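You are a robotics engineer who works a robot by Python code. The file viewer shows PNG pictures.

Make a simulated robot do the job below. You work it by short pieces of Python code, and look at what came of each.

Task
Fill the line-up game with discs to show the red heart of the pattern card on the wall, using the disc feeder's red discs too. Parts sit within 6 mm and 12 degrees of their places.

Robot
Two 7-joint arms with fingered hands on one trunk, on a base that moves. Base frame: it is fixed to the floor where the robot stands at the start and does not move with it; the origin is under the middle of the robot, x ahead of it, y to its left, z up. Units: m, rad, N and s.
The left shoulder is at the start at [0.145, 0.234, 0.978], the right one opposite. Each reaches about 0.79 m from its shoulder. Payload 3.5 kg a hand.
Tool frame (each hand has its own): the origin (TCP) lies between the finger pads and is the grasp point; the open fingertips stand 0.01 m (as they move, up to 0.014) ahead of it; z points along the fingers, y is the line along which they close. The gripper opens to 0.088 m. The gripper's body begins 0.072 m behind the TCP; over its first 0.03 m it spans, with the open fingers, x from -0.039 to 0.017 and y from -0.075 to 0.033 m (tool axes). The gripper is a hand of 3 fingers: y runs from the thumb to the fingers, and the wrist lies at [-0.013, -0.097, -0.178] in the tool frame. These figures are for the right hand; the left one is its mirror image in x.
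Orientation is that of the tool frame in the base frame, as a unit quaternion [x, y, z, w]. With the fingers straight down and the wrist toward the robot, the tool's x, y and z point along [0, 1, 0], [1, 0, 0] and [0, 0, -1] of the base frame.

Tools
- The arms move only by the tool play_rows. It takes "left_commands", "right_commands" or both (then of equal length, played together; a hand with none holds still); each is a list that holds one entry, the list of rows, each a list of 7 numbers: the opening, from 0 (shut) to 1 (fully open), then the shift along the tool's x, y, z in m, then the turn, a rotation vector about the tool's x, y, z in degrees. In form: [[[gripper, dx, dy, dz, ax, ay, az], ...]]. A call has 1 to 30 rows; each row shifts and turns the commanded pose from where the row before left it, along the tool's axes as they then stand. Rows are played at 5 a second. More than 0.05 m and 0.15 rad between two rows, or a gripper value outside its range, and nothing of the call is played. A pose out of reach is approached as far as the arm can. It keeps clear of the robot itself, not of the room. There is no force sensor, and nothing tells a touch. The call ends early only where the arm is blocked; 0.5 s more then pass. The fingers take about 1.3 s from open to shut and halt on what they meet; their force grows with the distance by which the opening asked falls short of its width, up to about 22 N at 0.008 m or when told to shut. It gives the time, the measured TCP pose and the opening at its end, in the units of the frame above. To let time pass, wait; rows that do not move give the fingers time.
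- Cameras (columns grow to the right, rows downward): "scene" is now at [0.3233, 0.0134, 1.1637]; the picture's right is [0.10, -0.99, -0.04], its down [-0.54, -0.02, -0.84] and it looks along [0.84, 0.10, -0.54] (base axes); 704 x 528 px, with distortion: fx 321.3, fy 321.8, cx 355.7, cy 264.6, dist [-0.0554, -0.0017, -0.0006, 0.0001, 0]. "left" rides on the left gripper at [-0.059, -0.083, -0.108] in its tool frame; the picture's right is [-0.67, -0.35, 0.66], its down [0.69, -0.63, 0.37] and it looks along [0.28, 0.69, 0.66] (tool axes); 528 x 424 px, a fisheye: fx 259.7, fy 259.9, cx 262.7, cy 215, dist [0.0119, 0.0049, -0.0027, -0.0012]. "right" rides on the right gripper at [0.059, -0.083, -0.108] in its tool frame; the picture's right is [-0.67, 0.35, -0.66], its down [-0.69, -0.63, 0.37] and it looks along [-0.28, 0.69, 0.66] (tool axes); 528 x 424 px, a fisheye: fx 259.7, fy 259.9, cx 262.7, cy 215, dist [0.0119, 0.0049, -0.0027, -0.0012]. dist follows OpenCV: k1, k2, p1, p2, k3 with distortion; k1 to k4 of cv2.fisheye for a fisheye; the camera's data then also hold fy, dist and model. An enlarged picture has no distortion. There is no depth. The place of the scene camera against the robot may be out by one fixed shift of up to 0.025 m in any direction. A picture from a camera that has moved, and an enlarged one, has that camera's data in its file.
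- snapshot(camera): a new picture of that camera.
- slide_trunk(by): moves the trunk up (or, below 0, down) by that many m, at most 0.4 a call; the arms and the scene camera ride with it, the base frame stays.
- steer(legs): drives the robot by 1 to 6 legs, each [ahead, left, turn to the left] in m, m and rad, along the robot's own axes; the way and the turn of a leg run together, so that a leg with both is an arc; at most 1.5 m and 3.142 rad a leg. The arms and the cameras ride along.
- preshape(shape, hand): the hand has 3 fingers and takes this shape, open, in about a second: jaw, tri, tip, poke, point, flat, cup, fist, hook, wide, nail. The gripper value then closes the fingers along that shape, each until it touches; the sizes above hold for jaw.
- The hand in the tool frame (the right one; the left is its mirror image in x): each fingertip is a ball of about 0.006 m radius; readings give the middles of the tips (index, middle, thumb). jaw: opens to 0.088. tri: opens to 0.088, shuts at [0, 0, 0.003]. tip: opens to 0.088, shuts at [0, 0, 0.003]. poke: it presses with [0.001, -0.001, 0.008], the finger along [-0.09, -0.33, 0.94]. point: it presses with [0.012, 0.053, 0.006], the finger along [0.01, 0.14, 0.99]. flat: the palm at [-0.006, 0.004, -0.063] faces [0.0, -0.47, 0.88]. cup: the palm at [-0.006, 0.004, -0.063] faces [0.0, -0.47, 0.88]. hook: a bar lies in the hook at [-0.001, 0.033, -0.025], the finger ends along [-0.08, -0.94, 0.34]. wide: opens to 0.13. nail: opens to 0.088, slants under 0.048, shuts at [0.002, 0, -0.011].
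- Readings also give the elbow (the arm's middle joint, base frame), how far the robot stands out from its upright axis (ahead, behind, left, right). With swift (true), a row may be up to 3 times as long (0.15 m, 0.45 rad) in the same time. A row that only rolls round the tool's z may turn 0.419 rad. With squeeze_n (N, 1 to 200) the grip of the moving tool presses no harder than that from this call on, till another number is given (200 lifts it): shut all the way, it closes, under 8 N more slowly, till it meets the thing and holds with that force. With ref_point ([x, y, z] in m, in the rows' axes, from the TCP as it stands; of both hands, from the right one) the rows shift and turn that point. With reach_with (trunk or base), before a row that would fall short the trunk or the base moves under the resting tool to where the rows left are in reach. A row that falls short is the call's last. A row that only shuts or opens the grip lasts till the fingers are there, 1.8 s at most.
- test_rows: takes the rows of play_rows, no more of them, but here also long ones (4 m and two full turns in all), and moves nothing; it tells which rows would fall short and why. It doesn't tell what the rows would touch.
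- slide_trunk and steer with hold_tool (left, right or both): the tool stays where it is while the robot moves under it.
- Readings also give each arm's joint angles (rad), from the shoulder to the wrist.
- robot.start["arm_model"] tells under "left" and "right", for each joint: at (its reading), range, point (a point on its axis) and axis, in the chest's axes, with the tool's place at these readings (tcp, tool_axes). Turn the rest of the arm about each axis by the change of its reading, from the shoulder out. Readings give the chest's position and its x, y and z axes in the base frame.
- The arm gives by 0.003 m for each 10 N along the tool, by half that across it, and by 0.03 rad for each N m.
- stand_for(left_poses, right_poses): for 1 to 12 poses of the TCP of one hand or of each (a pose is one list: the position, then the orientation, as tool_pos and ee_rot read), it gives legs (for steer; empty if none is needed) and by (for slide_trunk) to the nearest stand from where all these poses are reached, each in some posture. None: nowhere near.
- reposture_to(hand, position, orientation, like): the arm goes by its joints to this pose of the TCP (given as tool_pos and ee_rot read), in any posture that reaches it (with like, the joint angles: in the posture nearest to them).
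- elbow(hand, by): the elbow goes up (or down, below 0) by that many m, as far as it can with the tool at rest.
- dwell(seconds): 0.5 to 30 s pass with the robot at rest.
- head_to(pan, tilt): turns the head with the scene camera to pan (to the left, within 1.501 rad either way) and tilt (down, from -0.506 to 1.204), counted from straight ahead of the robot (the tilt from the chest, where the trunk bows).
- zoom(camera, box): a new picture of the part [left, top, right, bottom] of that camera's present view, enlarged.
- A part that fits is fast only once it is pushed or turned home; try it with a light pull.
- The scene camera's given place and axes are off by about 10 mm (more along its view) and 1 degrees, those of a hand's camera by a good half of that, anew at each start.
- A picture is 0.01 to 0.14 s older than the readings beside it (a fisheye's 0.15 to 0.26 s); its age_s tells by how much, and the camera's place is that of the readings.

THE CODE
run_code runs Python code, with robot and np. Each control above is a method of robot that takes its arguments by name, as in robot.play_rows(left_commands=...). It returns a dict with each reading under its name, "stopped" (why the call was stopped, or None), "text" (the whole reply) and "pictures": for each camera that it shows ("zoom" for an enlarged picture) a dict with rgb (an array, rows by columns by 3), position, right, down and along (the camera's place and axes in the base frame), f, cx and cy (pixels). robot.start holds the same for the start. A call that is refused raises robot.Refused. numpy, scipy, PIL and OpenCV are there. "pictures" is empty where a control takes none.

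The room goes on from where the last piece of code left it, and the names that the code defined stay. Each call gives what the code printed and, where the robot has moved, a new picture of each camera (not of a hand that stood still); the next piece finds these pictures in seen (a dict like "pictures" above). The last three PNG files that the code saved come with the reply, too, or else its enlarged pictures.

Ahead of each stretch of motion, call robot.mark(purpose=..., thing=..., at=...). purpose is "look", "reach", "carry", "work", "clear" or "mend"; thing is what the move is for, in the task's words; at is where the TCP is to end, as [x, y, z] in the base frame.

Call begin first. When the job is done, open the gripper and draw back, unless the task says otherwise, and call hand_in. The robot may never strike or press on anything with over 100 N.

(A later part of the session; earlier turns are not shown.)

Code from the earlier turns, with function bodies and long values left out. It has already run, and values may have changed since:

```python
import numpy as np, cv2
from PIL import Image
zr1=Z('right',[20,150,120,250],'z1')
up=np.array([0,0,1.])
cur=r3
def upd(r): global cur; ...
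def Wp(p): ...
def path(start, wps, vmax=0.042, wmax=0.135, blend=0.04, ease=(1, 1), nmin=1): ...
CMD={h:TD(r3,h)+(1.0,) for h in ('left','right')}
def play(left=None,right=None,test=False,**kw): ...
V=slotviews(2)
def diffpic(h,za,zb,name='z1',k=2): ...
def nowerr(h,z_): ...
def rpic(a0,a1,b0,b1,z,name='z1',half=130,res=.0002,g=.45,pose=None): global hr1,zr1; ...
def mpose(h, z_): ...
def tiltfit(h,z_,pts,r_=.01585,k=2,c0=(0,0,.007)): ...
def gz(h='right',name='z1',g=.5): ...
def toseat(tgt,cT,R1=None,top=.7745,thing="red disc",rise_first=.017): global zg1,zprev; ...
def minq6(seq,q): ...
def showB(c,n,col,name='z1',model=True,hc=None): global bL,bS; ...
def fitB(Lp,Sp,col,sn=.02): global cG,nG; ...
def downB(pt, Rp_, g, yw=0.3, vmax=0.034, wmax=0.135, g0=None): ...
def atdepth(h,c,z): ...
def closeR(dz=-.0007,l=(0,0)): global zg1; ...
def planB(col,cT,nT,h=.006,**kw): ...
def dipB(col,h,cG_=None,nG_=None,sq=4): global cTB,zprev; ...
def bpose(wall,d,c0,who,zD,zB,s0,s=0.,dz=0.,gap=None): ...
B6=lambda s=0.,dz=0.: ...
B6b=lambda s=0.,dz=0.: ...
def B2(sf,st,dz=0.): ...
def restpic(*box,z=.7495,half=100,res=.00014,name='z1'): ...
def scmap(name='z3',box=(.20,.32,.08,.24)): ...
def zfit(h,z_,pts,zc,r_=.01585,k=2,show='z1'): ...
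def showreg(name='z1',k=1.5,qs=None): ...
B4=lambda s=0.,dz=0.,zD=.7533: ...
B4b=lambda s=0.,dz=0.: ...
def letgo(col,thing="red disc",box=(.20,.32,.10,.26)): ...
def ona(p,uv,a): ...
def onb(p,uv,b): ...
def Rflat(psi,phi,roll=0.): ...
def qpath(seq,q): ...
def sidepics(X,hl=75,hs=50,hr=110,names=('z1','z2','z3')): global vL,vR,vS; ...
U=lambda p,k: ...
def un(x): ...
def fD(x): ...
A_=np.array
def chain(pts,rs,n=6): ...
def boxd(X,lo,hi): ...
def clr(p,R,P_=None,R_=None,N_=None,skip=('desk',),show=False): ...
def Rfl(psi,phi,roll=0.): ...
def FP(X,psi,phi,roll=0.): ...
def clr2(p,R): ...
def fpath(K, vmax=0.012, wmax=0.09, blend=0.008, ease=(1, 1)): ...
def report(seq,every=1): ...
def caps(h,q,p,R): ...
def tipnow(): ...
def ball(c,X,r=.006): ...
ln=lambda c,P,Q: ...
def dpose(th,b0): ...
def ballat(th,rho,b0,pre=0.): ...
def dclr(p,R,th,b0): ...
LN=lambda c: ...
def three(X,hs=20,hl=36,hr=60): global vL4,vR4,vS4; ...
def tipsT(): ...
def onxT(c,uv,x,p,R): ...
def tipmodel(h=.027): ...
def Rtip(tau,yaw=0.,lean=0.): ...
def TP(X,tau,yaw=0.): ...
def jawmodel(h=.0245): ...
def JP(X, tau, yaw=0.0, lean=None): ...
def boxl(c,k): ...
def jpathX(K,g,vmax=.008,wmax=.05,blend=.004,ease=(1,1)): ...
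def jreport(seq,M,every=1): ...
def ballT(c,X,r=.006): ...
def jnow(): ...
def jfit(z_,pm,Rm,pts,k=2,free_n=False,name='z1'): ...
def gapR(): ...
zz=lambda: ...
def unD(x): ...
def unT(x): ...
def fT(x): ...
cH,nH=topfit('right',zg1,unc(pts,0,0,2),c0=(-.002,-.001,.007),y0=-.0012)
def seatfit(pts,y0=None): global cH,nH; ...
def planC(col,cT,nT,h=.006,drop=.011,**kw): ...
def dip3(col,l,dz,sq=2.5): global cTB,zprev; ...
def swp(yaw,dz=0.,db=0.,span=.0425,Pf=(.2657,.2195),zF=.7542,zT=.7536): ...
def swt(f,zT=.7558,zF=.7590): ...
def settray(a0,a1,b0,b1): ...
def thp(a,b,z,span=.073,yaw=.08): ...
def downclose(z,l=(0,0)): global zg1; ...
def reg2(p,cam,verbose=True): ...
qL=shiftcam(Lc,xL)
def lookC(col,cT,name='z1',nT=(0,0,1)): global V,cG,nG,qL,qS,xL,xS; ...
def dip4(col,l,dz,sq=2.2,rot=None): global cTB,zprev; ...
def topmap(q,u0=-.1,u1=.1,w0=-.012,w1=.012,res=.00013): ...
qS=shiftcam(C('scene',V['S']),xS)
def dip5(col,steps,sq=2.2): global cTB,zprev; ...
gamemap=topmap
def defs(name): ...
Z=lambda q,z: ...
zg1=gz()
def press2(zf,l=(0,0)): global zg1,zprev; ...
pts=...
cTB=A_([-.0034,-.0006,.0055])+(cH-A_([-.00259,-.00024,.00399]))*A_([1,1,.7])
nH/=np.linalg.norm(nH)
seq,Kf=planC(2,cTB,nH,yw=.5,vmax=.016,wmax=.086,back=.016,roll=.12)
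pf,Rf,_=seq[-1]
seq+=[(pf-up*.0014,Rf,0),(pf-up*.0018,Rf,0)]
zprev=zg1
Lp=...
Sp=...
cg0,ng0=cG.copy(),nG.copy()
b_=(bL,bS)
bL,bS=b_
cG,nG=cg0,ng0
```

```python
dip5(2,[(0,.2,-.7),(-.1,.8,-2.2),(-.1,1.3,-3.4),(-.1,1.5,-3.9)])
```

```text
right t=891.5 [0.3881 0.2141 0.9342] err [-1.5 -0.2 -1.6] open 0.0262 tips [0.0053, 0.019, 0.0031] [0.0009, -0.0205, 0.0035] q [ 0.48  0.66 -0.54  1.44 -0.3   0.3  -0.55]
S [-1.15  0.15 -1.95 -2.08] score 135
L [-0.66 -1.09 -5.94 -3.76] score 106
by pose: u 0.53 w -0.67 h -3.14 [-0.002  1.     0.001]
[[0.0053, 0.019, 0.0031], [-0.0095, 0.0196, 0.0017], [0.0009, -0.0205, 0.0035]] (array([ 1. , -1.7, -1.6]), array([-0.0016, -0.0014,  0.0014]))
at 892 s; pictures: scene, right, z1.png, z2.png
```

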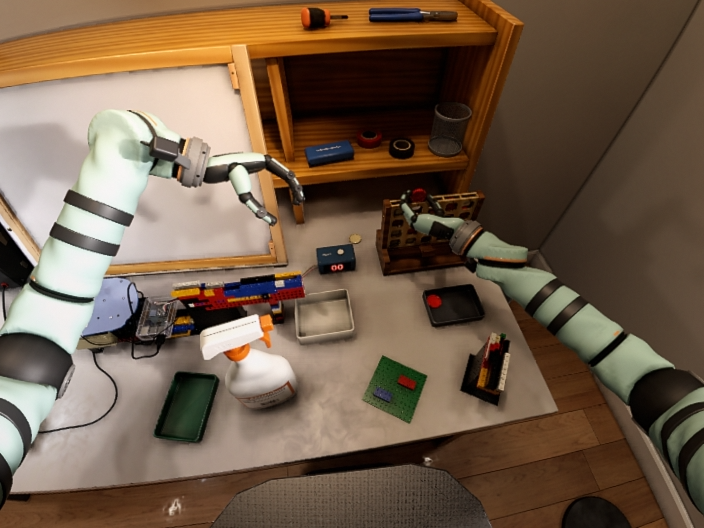

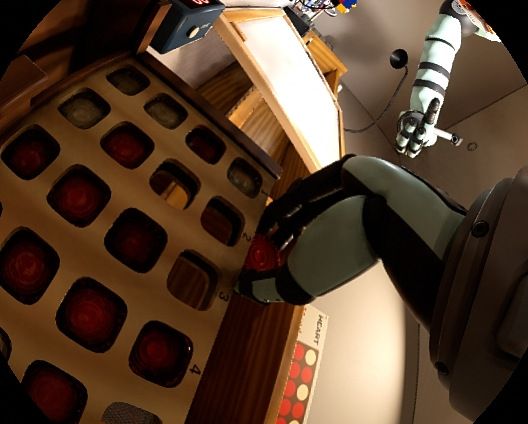

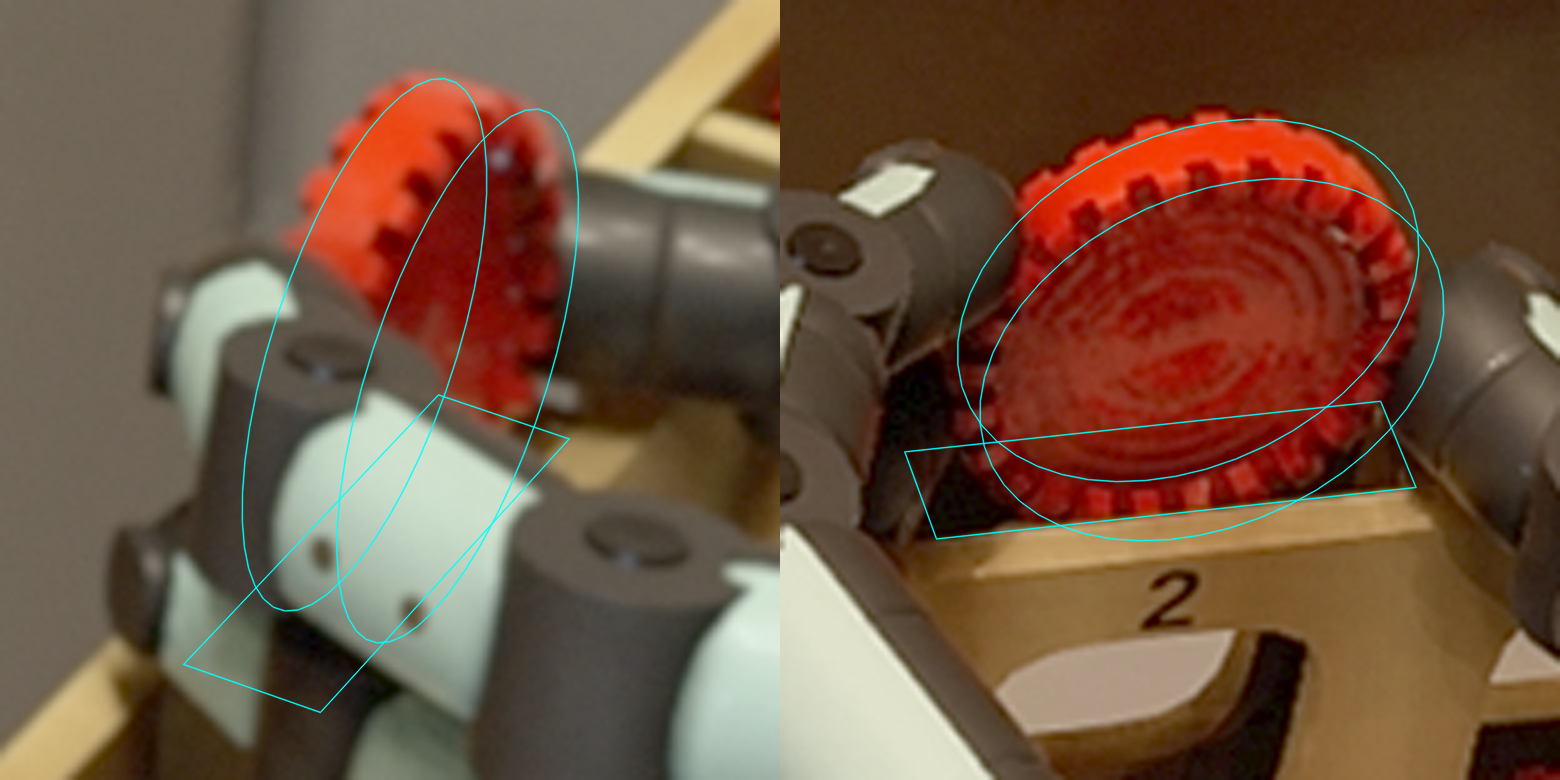

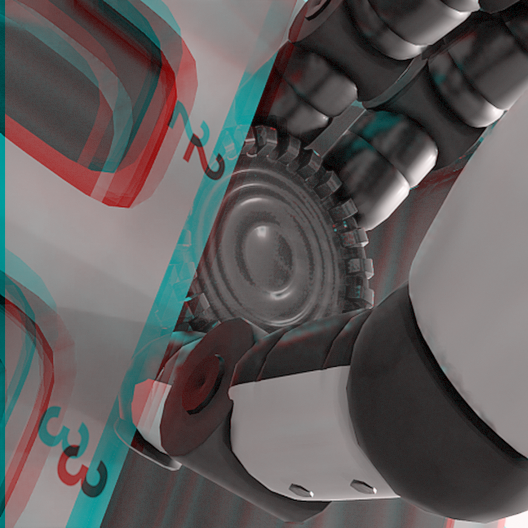

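```python
Lp=[(283,237),(304,179),(334,130),(364,94),(395,74),(430,70),(475,79),(516,97),(544,128),(558,170),(560,216),(558,284),(548,349),(533,405)]
Sp=[(1018,187),(1036,170),(1076,144),(1133,121),(1194,109),(1254,108),(1303,120),(1343,145),(1378,185),(1405,234),(1417,281),(1415,329),(1399,374),(1373,417),(1333,459),(1288,489),(980,484),(955,441),(947,400)]
fitB(Lp,Sp,2,sn=.01)
```

```text
LS: u -1.20 w -0.13 n [-0.005  1.    -0.01 ] foot w -0.29 h -2.58 pad [1.53 0.35] rms 0.69
at 892 s; pictures: z1.png
```

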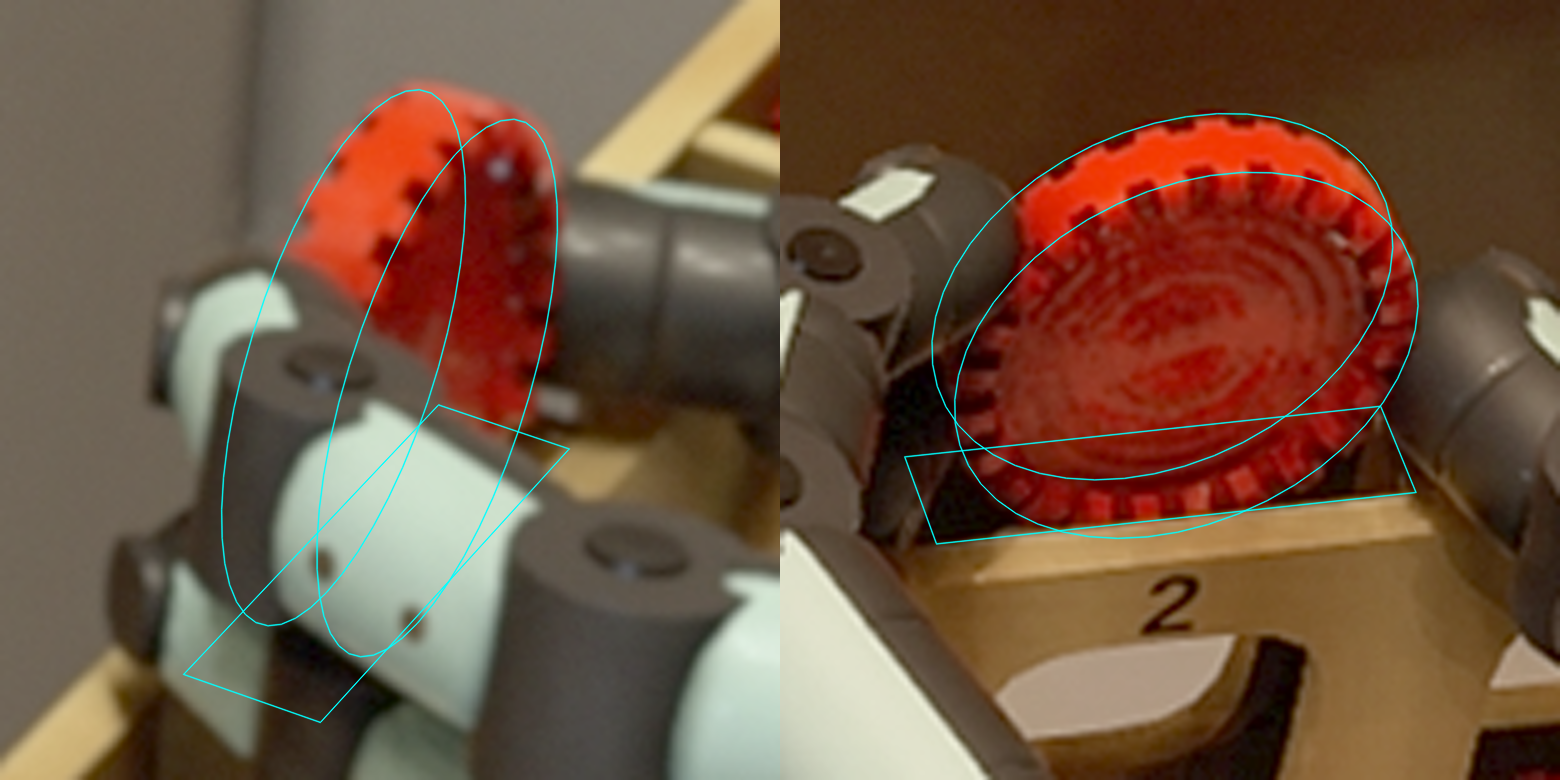

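```python
p,R,_=CMD['right']; play(right=[(p-up*.0008,R,0)],squeeze_n=2.2); letgo(2,box=(.18,.30,.07,.23))
```

```text
right t=892.0 [0.3907 0.2141 0.9331] err [ 1.1 -0.1 -1.9] open 0.0262 tips [0.0053, 0.019, 0.0031] [0.0009, -0.0205, 0.0035] q [ 0.49  0.66 -0.54  1.44 -0.3   0.3  -0.55]
right t=893.8 [0.3888 0.2138 0.9368] err [ 0.2 -0.5 -1.2] open 0.0376 tips [0.0058, 0.0256, 0.0032] [-0.001, -0.0272, 0.0031] q [ 0.49  0.67 -0.54  1.45 -0.3   0.28 -0.54]
at 895 s; pictures: scene, right, z1.png, z2.png
```

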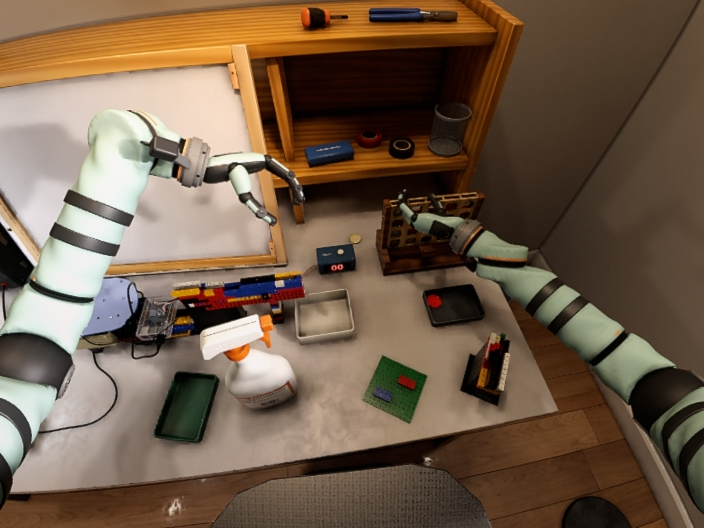

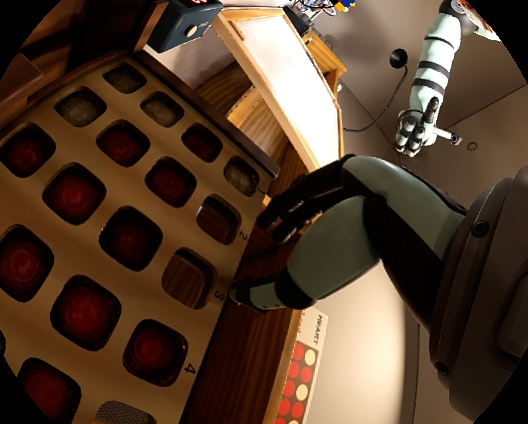

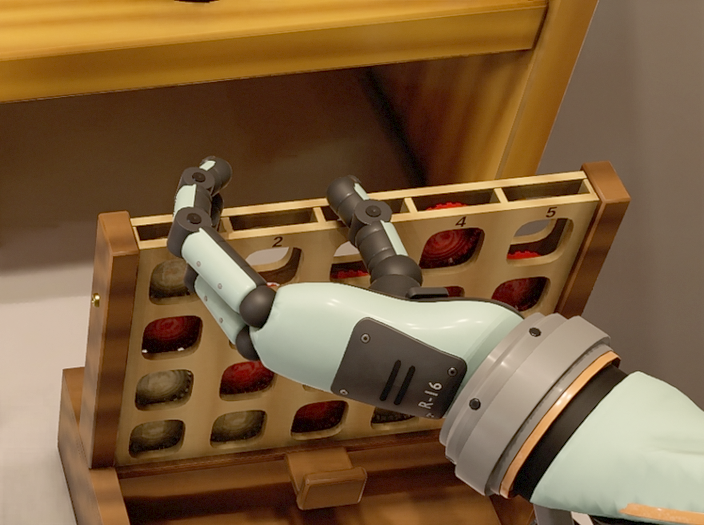

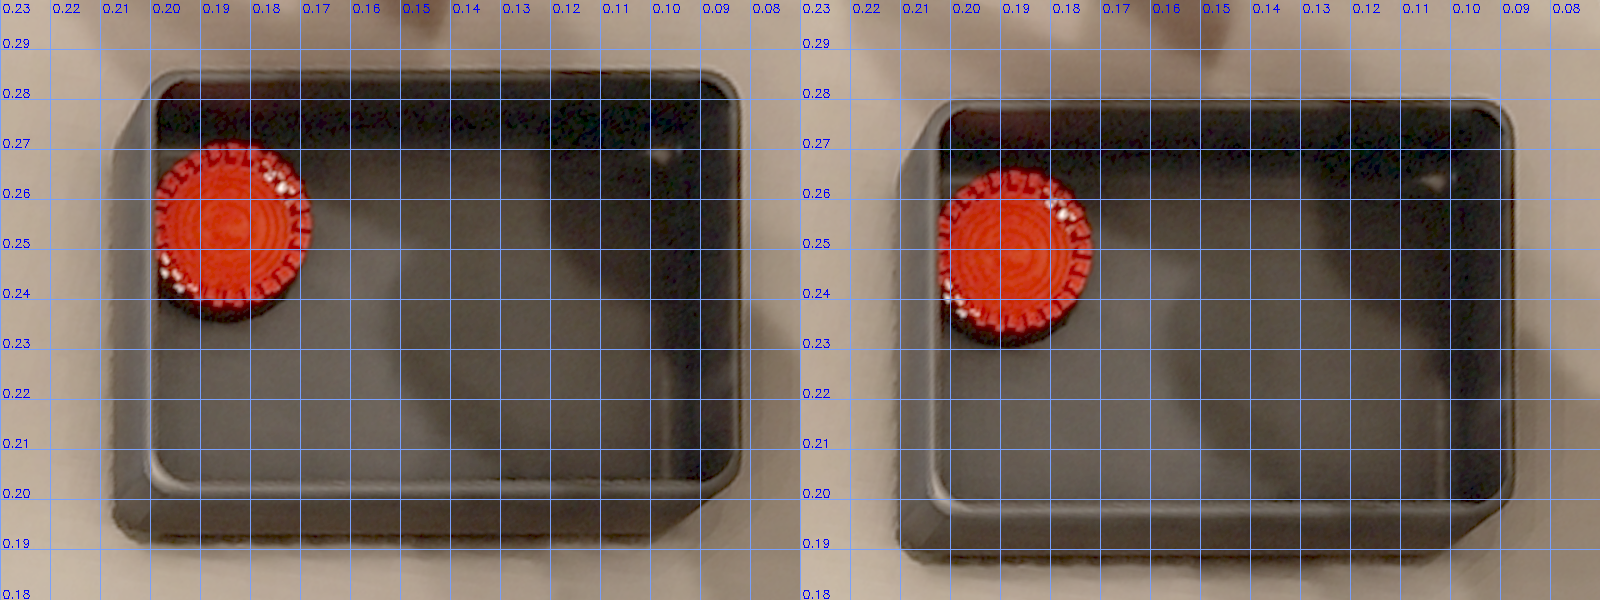

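```python
settray(.1975,.2805,.0863,.2050)
RG=Rtip(0,0,0); ph=A_([.2512,.1272,.7720])
robot.mark(purpose="reach", thing="red disc in the black tray's left corner", at=Wp(ph-up*.015))
seq=downB(ph,RG,1.,.4); seq[0]=(seq[0][0]+up*.002,seq[0][1],.46); seq[1]=(seq[1][0]+up*.002,seq[1][1],.46); seq+=[seq[-1]]*2
print(min(clr(s_[0],s_[1],*jawmodel(.0064+.0435*s_[2])) for s_ in seq)); clr(ph-up*.015,RG,*jawmodel(.05),show=True)
play(right=seq,squeeze_n=12)
rpic(.215,.295,.06,.22,.7495,half=125,res=.0002); print(cur['right_fingertips'],nowerr('right',zr1))
```

```text
min q6 0.19 right 17 rows lego 0.043 margin 0.50 dq 0.18 err 0.0001 [ 1.32  0.91 -2.05  1.09 -0.45  0.96  0.84] elbow [0.06 0.01 1.15]
0.005816655390161802
    tright 1.9(thumb), tfar 8.9(middle), tleft 15.8(index), desk 16.7(thumb), tnear 37.9(index)
right t=898.9 [0.2525 0.1264 0.7692] err [ 1.3 -0.8 -2.8] open 0.0804 tips [0.0054, 0.0489, 0.0017] [0.0007, -0.0493, 0.0004] q [ 1.3   0.89 -2.04  1.04 -0.46  0.98  0.83]
pose err [ 2.5 -1.5 -3.3]
[[0.0054, 0.0489, 0.0017], [-0.0089, 0.05, 0.0043], [0.0007, -0.0493, 0.0004]] (array([ 3.7, -2.2, -3.9]), array([-0.0017,  0.0022,  0.0024]))
at 900 s; pictures: scene, right, z1.png
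```

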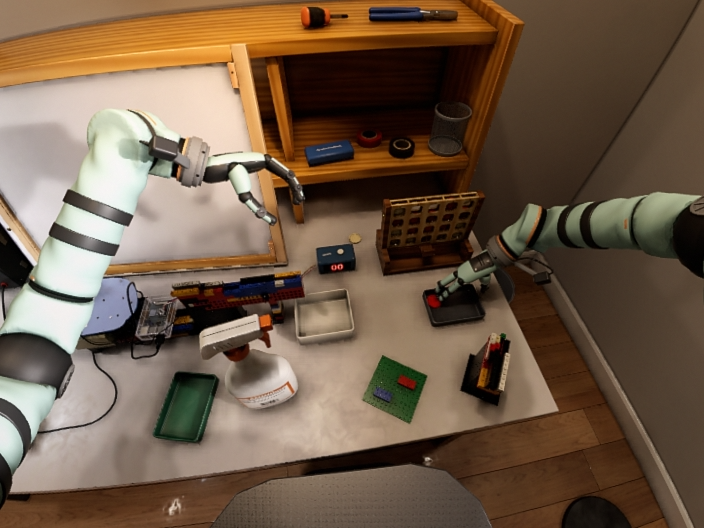

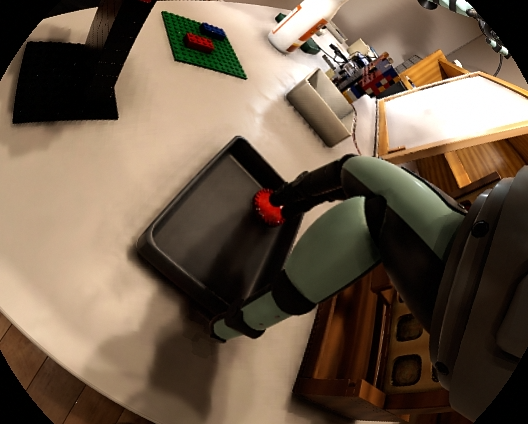

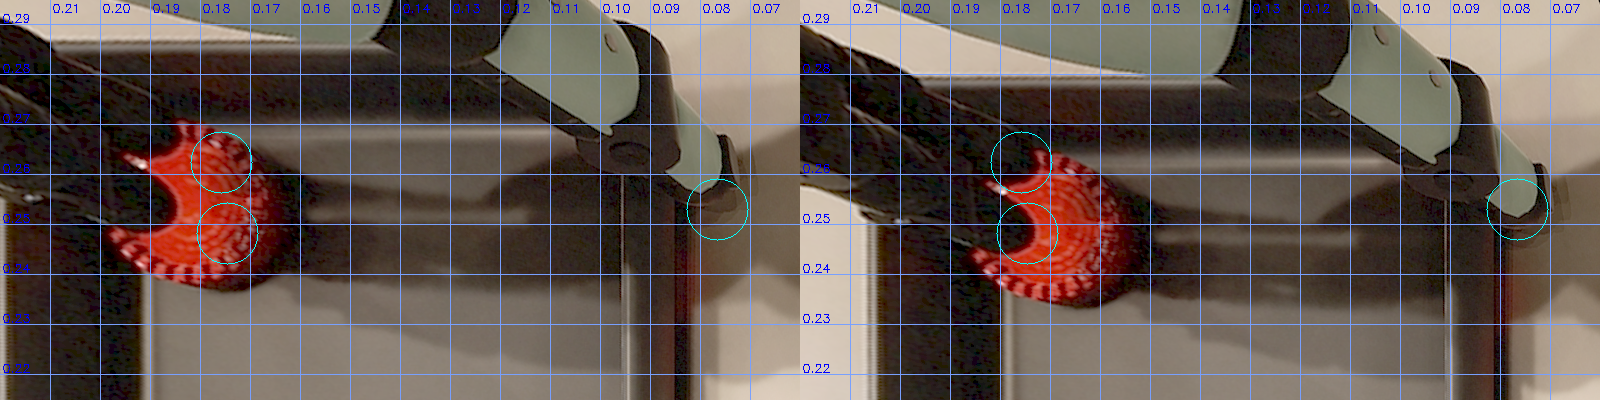

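```python
p,R,g=CMD['right']; p=p+A_([0,.0007,0]); pe=Z(p,.7579)-A_([0,.010,0])
robot.mark(purpose="work", thing="red disc, slid away from the tray's wall, the tray held from outside", at=Wp(pe))
seq=[(Z(p,z),R,1.) for z in (.768,.7625,.759,.7579,.7579)]+[(Z(p,.7579)-A_([0,b_,0]),R,.655) for b_ in (.004,.008,.010,.010,.010,.010)]
play(right=seq,squeeze_n=15)
rpic(.215,.295,.07,.23,.7495,half=125,res=.0002); scmap('z2',(.18,.30,.08,.24)); print(cur['right_fingertips'],nowerr('right',zr1))
```

```text
right t=902.6 [0.2512 0.1166 0.7569] err [-0.  -1.3 -1. ] open 0.0565 tips [0.0049, 0.0337, 0.0039] [-0.0013, -0.0349, 0.0028] q [ 1.26  0.88 -2.02  0.98 -0.46  1.01  0.79]
pose err [ 0.8 -1.2 -2.2]
[[0.0049, 0.0337, 0.0039], [-0.0092, 0.0338, 0.0023], [-0.0013, -0.0349, 0.0028]] (array([ 1.5, -1.1, -3.4]), array([-0.0002,  0.0009,  0.0037]))
at 903 s; pictures: scene, right, z1.png, z2.png
```

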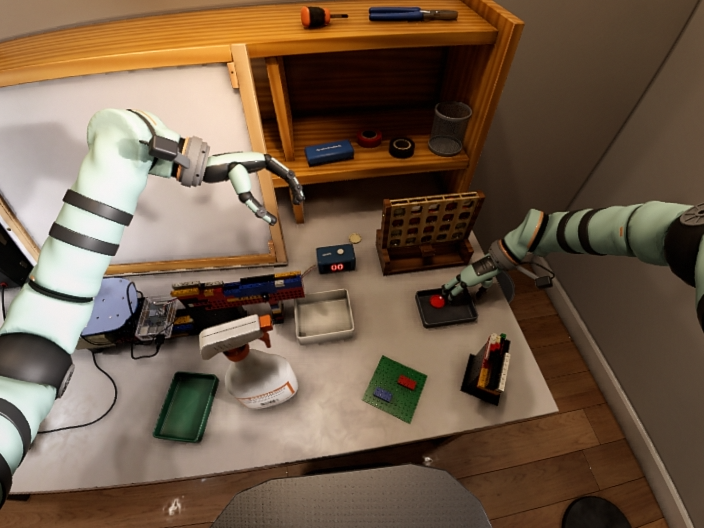

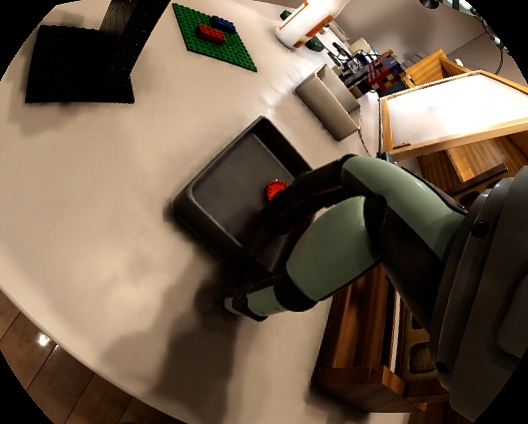

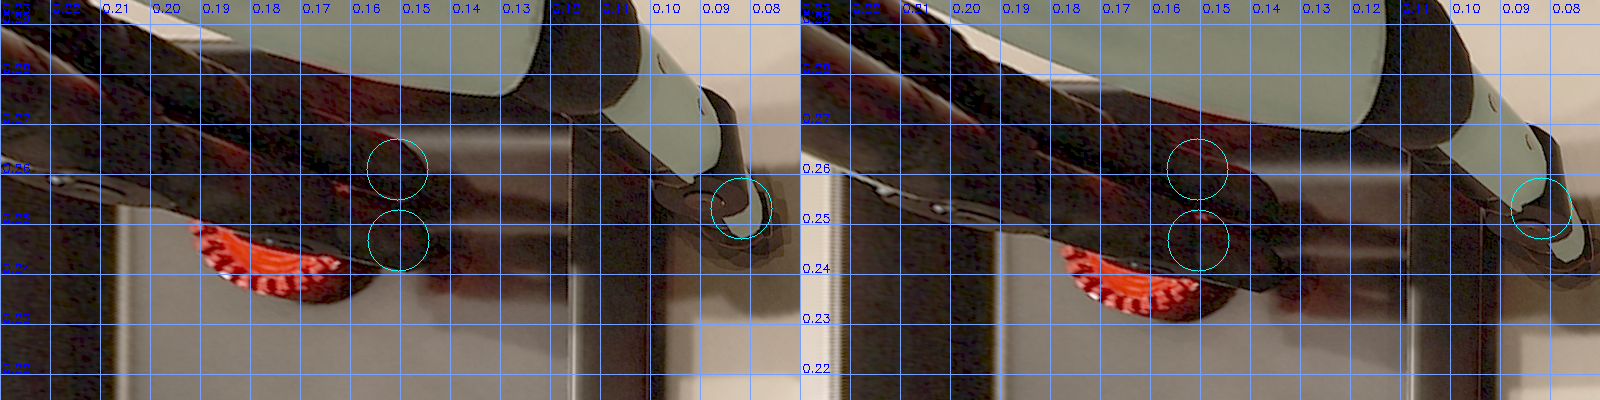

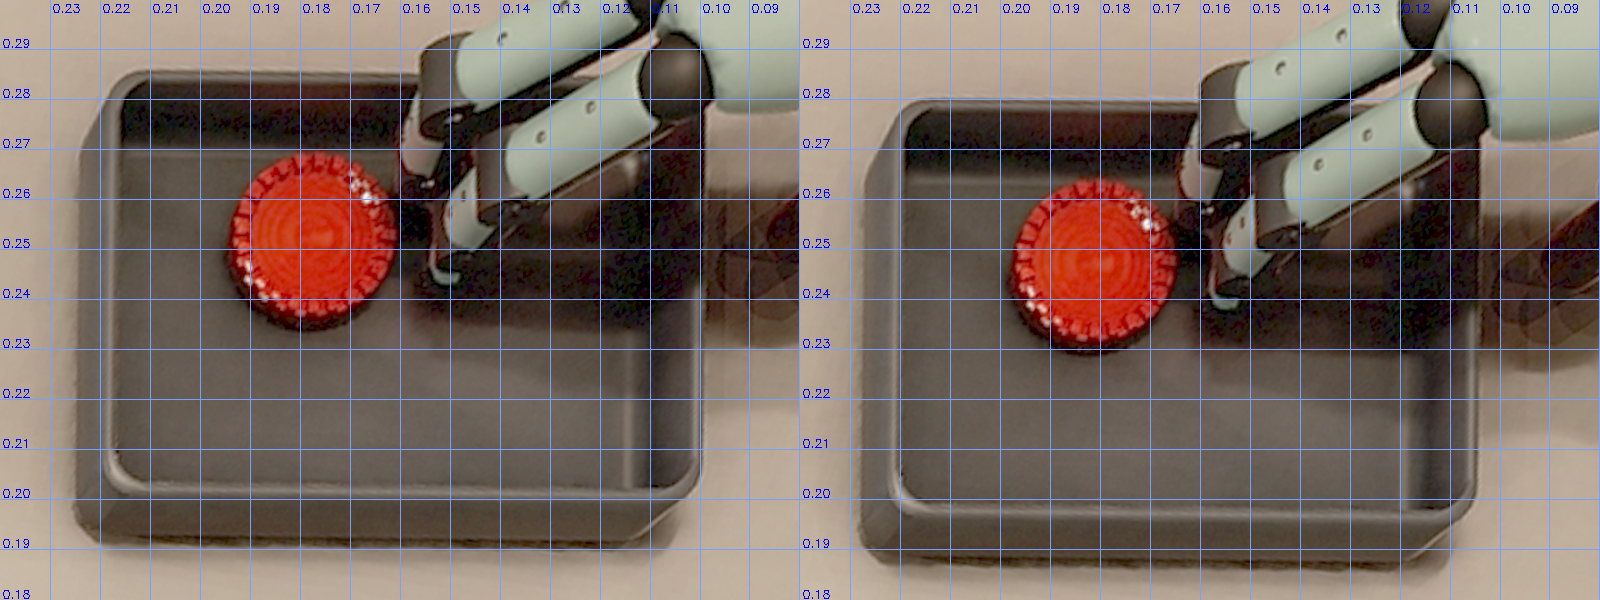

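```python
settray(.1968,.2800,.1043,.2230)
p,R,g=CMD['right']; RG=Rtip(0,0.,0); c=A_([.2520-.0012,.1760+.0012,0]); pg=c-RG@A_([-.0018,0,0])
robot.mark(purpose="reach", thing="red disc in the black tray", at=Wp(Z(pg,.7535)))
s2=path(CMD['right'],[(Z(p,.7785),R,g),(Z(pg,.7765),RG,g),(Z(pg,.7618),RG,g)],vmax=.014,wmax=.07,blend=.005)
seq=[(p_,R_,g if i<3 else .41) for i,(p_,R_,_) in enumerate(s2)]; seq+=[seq[-1]]*2
for s_ in seq: print(np.round(s_[0],4),round(s_[2],2),end=''); clr(s_[0],s_[1],*jawmodel(.0064+.0435*s_[2]),show=True)
clr(Z(pg,.752)-A_([0,.0012,0]),RG,*jawmodel(.0243),show=True)
```

```text
[0.2512 0.1179 0.7618] 0.66    tfar 8.7(middle), tright 14.1(thumb), desk 21.6(thumb), tnear 39.3(index), tleft 56.1(index)
[0.2512 0.1179 0.7731] 0.66    tfar 11.6(middle), tright 16.5(thumb), desk 32.8(thumb), tnear 41.1(index), tleft 59.0(index)
[0.2509 0.1253 0.7782] 0.66    tright 13.7(thumb), tfar 15.0(middle), desk 38.0(thumb), tnear 42.1(index), tleft 54.0(index)
[0.2504 0.1382 0.7778] 0.41    tright 9.9(thumb), tfar 15.1(middle), desk 37.5(thumb), tnear 41.5(index), tleft 50.6(index)
[0.25   0.151  0.7774] 0.41    tfar 15.2(middle), tright 17.9(thumb), desk 37.1(thumb), tleft 39.2(index), tnear 41.0(index)
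[0.2495 0.1639 0.7769] 0.41    tfar 15.2(middle), tleft 27.8(index), tright 28.2(thumb), desk 36.7(thumb), tnear 40.4(index)
[0.2491 0.1755 0.7754] 0.41    tfar 14.7(middle), tleft 16.8(index), desk 35.1(thumb), tright 36.8(thumb), tnear 39.5(index)
[0.249  0.1772 0.7657] 0.41    tleft 10.7(index), tfar 11.1(middle), desk 25.5(thumb), tright 32.9(thumb), tnear 37.7(index)
[0.249  0.1772 0.7618] 0.41    tleft 8.7(index), tfar 10.9(middle), desk 21.5(thumb), tright 31.1(thumb), tnear 37.1(index)
[0.249  0.1772 0.7618] 0.41    tleft 8.7(index), tfar 10.9(middle), desk 21.5(thumb), tright 31.1(thumb), tnear 37.1(index)
[0.249  0.1772 0.7618] 0.41    tleft 8.7(index), tfar 10.9(middle), desk 21.5(thumb), tright 31.1(thumb), tnear 37.1(index)
    tleft 5.9(middle), tfar 10.3(middle), desk 11.7(thumb), tright 26.9(thumb), tnear 35.8(index)
at 903 s; pictures: none, as the robot has not moved
```

```python
play(right=seq,squeeze_n=12); zg0=gz(); restpic(.21,.295,.13,.24,name='z2')
```

```text
right t=904.9 [0.249  0.176  0.7593] err [-0.  -1.2 -2.5] open 0.0355 tips [0.0053, 0.0244, 0.0038] [-0.0001, -0.0238, 0.0025] q [ 1.34  0.84 -2.06  1.14 -0.41  0.83  0.94]
(array([ 1.8, -1.8, -3.6]), array([-0.0022,  0.0016,  0.0034])) [[0.0053, 0.0244, 0.0038], [-0.0092, 0.0236, 0.0032], [-0.0001, -0.0238, 0.0025]]
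pose err [ 1.8 -1.8 -3.6]
at 905 s; pictures: scene, right, z1.png, z2.png
```

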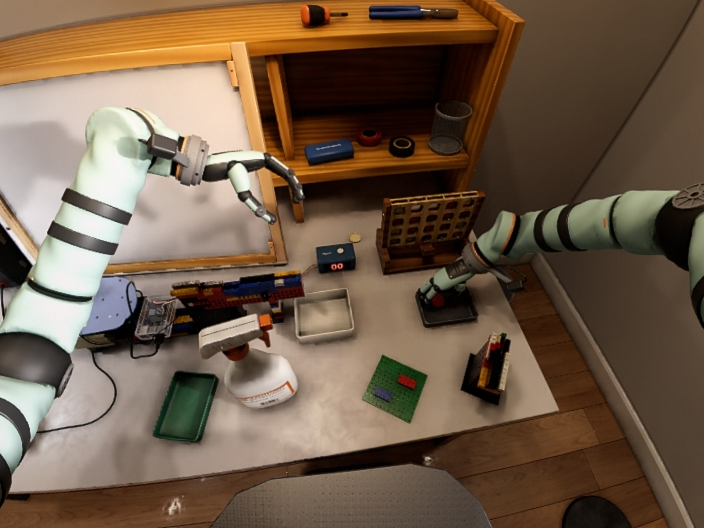

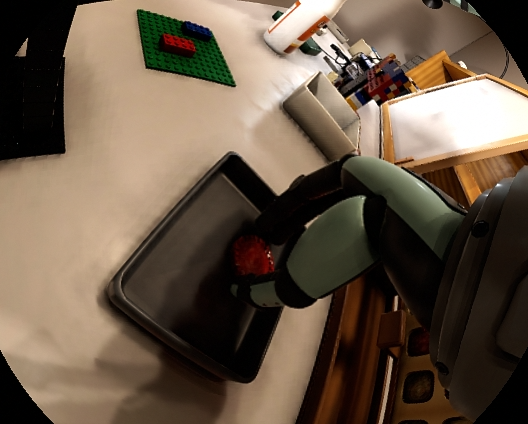

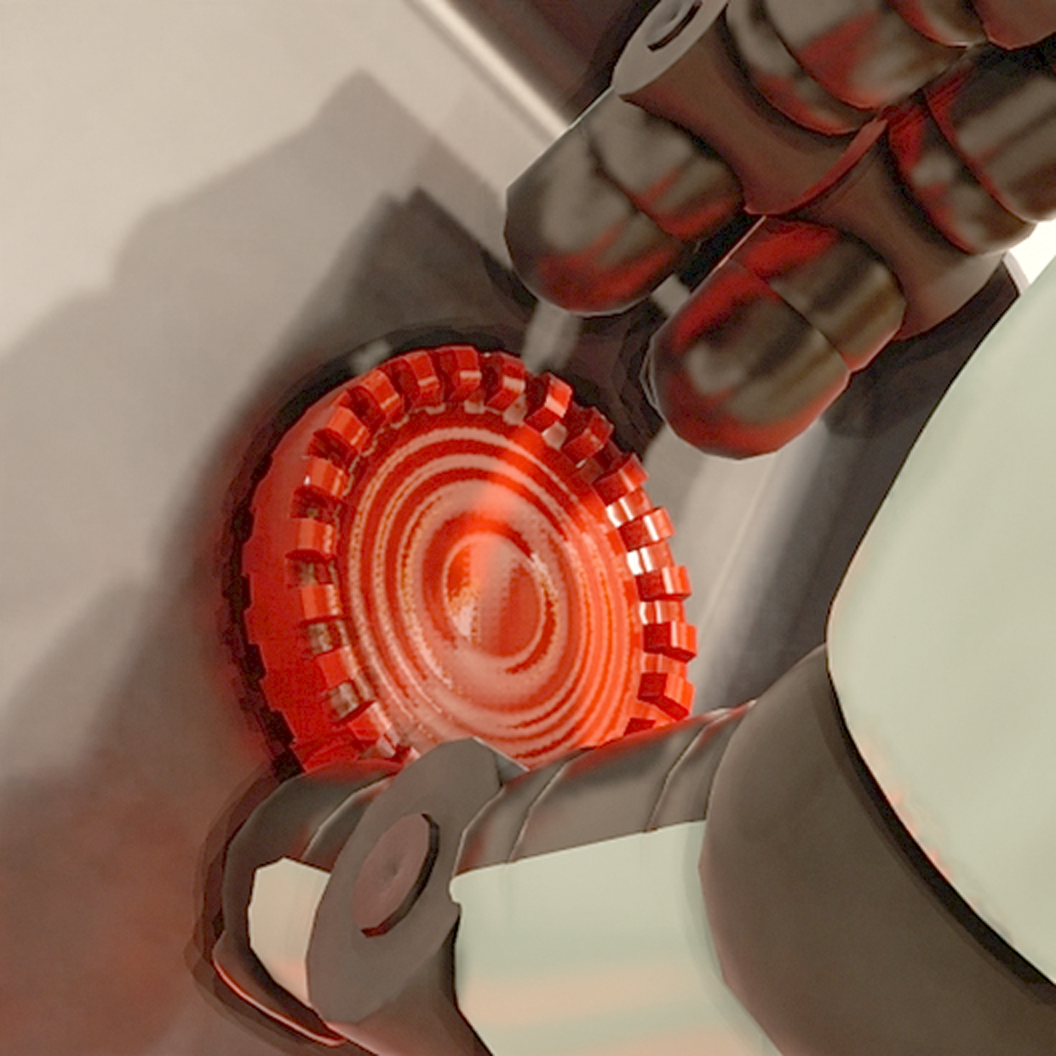

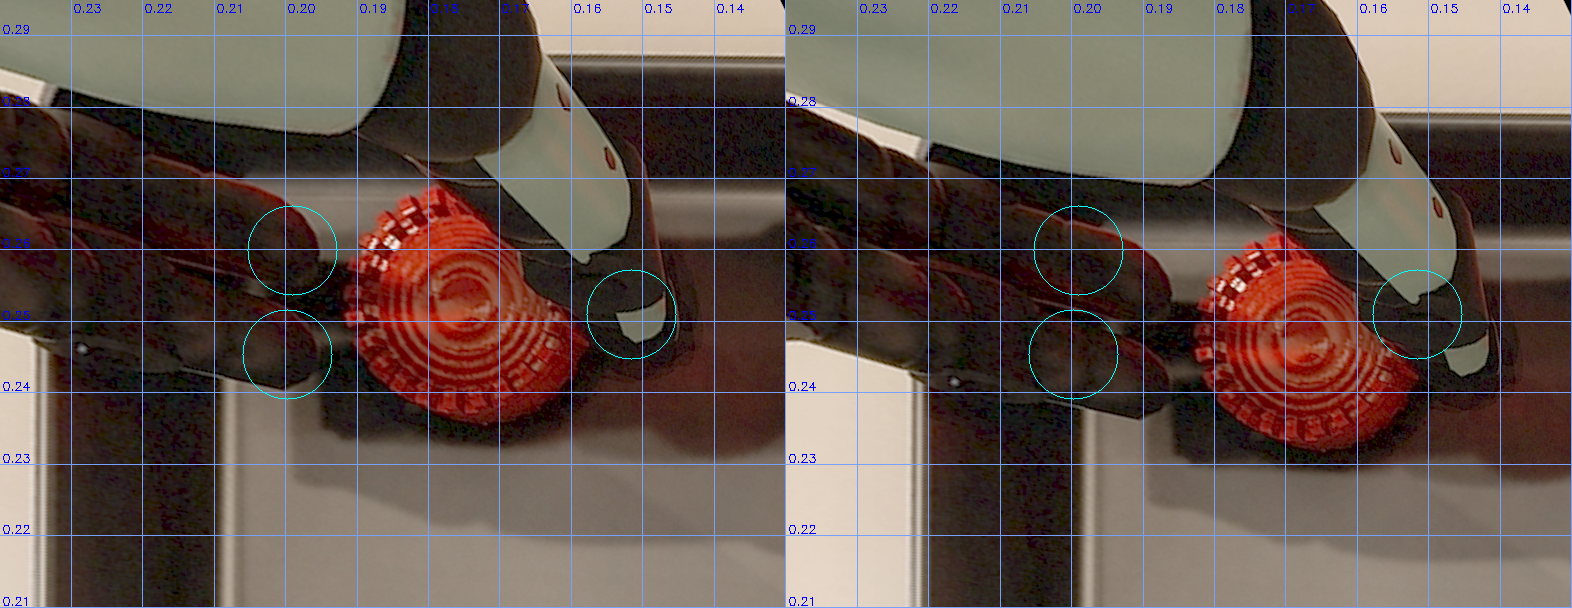

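```python
pts=[(427,349),(474,345),(522,358),(570,386),(611,424),(644,470),(671,522),(688,575),(696,640),(693,700),(380,368),(340,405),(315,440),(297,495),(289,560),(301,610),(308,645),(330,705)]
cT,nT=tiltfit('right',zg0,pts,c0=(0,0,.014)); cT2=zfit('right',zg0,pts,.7467)
```

```text
level fit [-2.83  0.8  11.72] rms 0.79 desk [0.2518 0.1768 0.7476]
fixed-depth fit [-3.54  2.21 13.36] rms 1.41 desk [0.2534 0.1779 0.7454]
at 905 s; pictures: z1.png
```

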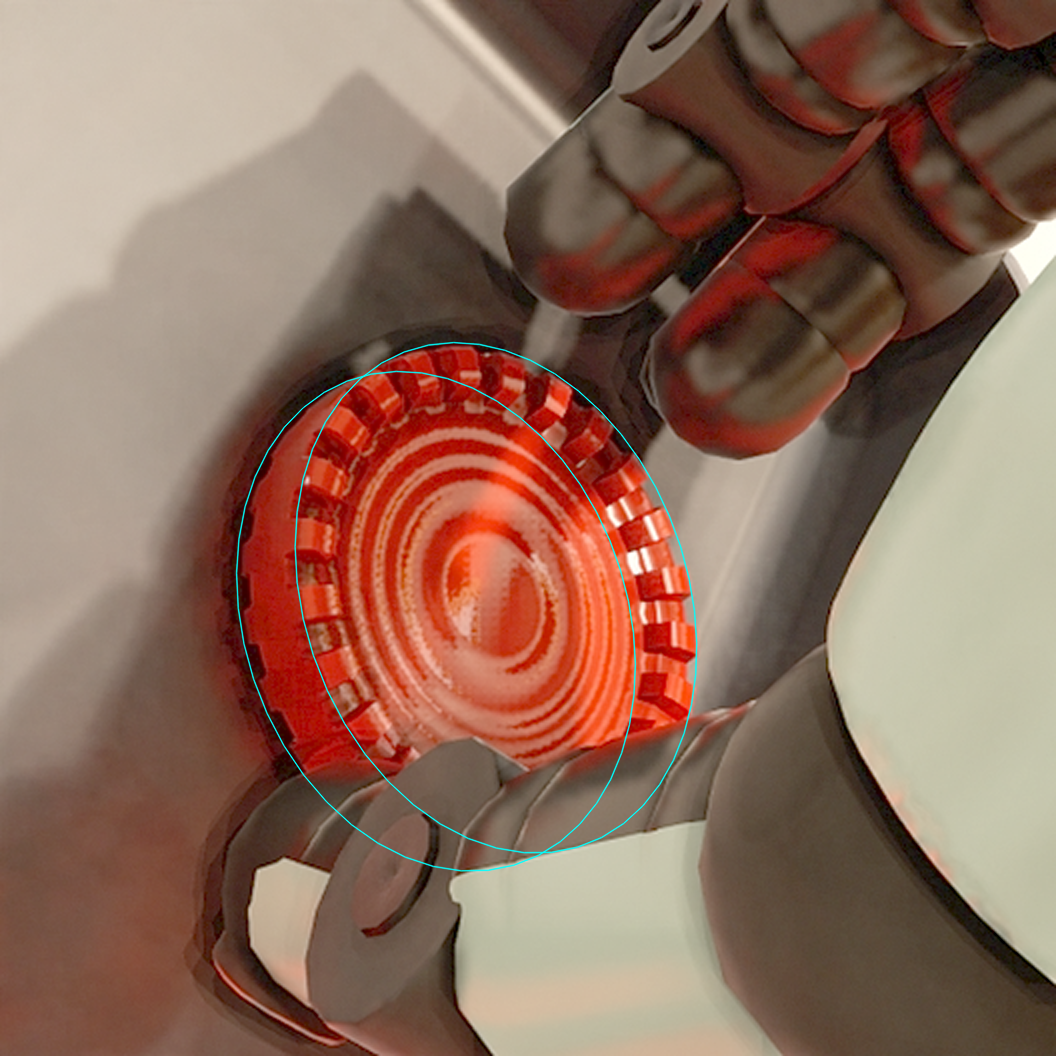

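```python
def downclose(z,l=(0,0)):
    global zg1
    p,R,g=CMD['right']; pg=p+R@A_([l[0],l[1],0]); dz=p[2]-z; Z=lambda z_:(A_([pg[0],pg[1],z_]),R)
    play(right=[(*Z(z+dz*f),g) for f in (.8,.42,.13,0)]+[(*Z(z),0)]*5,squeeze_n=2); zg1=gz()
downclose(.7540,(-.0012,.0011)); print(gapR())
```

```text
right t=906.9 [0.2519 0.1781 0.7541] err [ 1.7 -0.2  0.1] open 0.0276 tips [0.0043, 0.0199, 0.0031] [-0.0004, -0.0206, 0.0019] q [ 1.32  0.82 -2.06  1.11 -0.41  0.84  0.93]
(array([ 2.7, -0.4, -0.6]), array([-0.0002,  0.0006,  0.0027])) [[0.0043, 0.0199, 0.0031], [-0.0083, 0.0192, 0.0026], [-0.0004, -0.0206, 0.0019]]
0.0405
at 907 s; pictures: scene, right, z1.png
```

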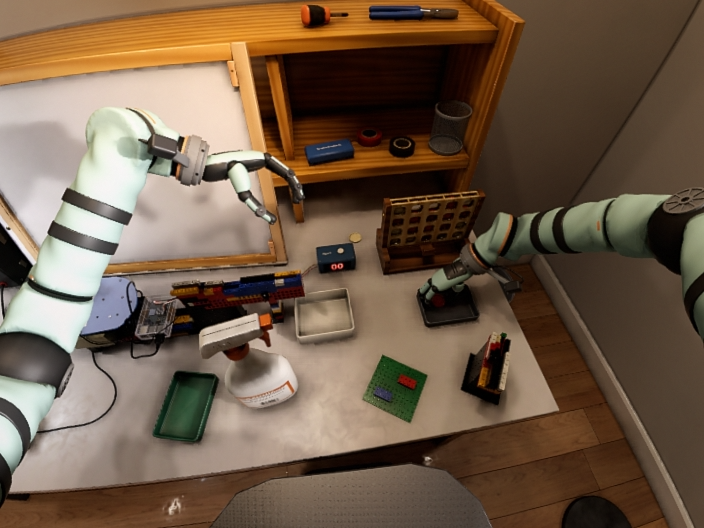

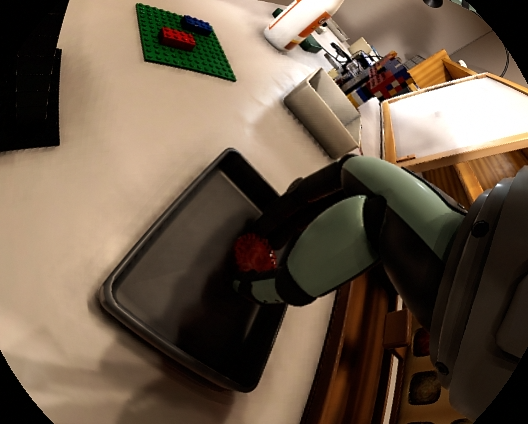

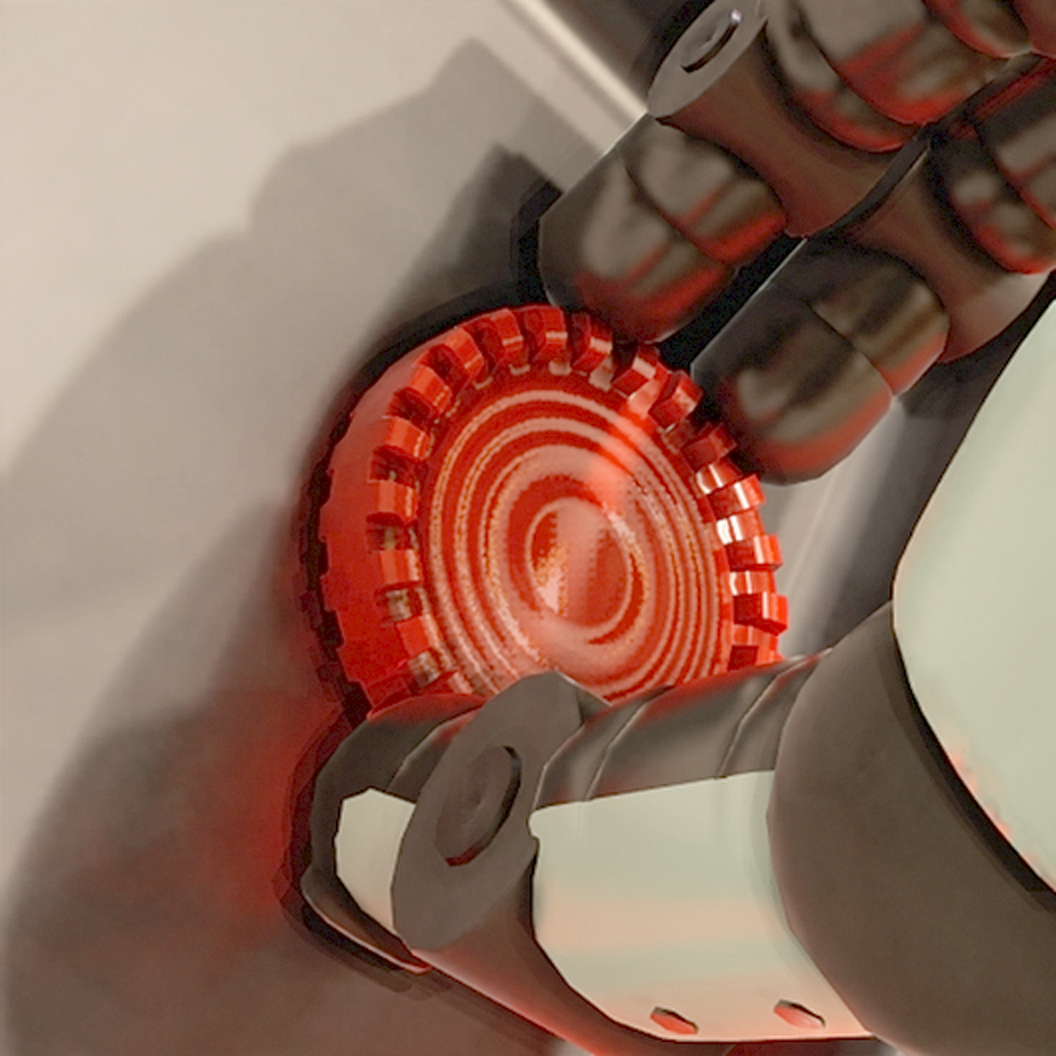

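```python
toseat((.2665,.2165),(-.0022,-.001),R1=Rtip(0,0,0),top=.7768,rise_first=.006)
rpic(.225,.305,.165,.265,.7595,half=90,res=.00013); print(gapR(),cur['right_fingertips'])
```

```text
[[0.2502, 0.1783, 0.7555], [0.2502, 0.1783, 0.758], [0.2507, 0.1798, 0.7625], [0.2518, 0.1829, 0.7713], [0.2541, 0.1892, 0.7755], [0.2573, 0.1981, 0.7759], [0.2605, 0.207, 0.7763], [0.2633, 0.2148, 0.7767], [0.2643, 0.2175, 0.7768]]
right 9 rows lego 0.034 margin 0.49 dq 0.03 err 0.0001 [ 1.4   0.78 -2.08  1.17 -0.4   0.78  1.05] elbow [0.09 0.05 1.16]
right t=909.1 [0.2655 0.216  0.7754] err [ 1.2 -1.5 -1.4] open 0.027 tips [0.0043, 0.0199, 0.0031] [-0.0004, -0.0206, 0.0019] q [ 1.4   0.78 -2.07  1.16 -0.4   0.79  1.04]
pose err [ 1.8 -1.4 -1.7]
0.0405 [[0.0043, 0.0199, 0.0031], [-0.0091, 0.0184, 0.0038], [-0.0004, -0.0206, 0.0019]]
at 909 s; pictures: scene, right, z2.png, z1.png
```

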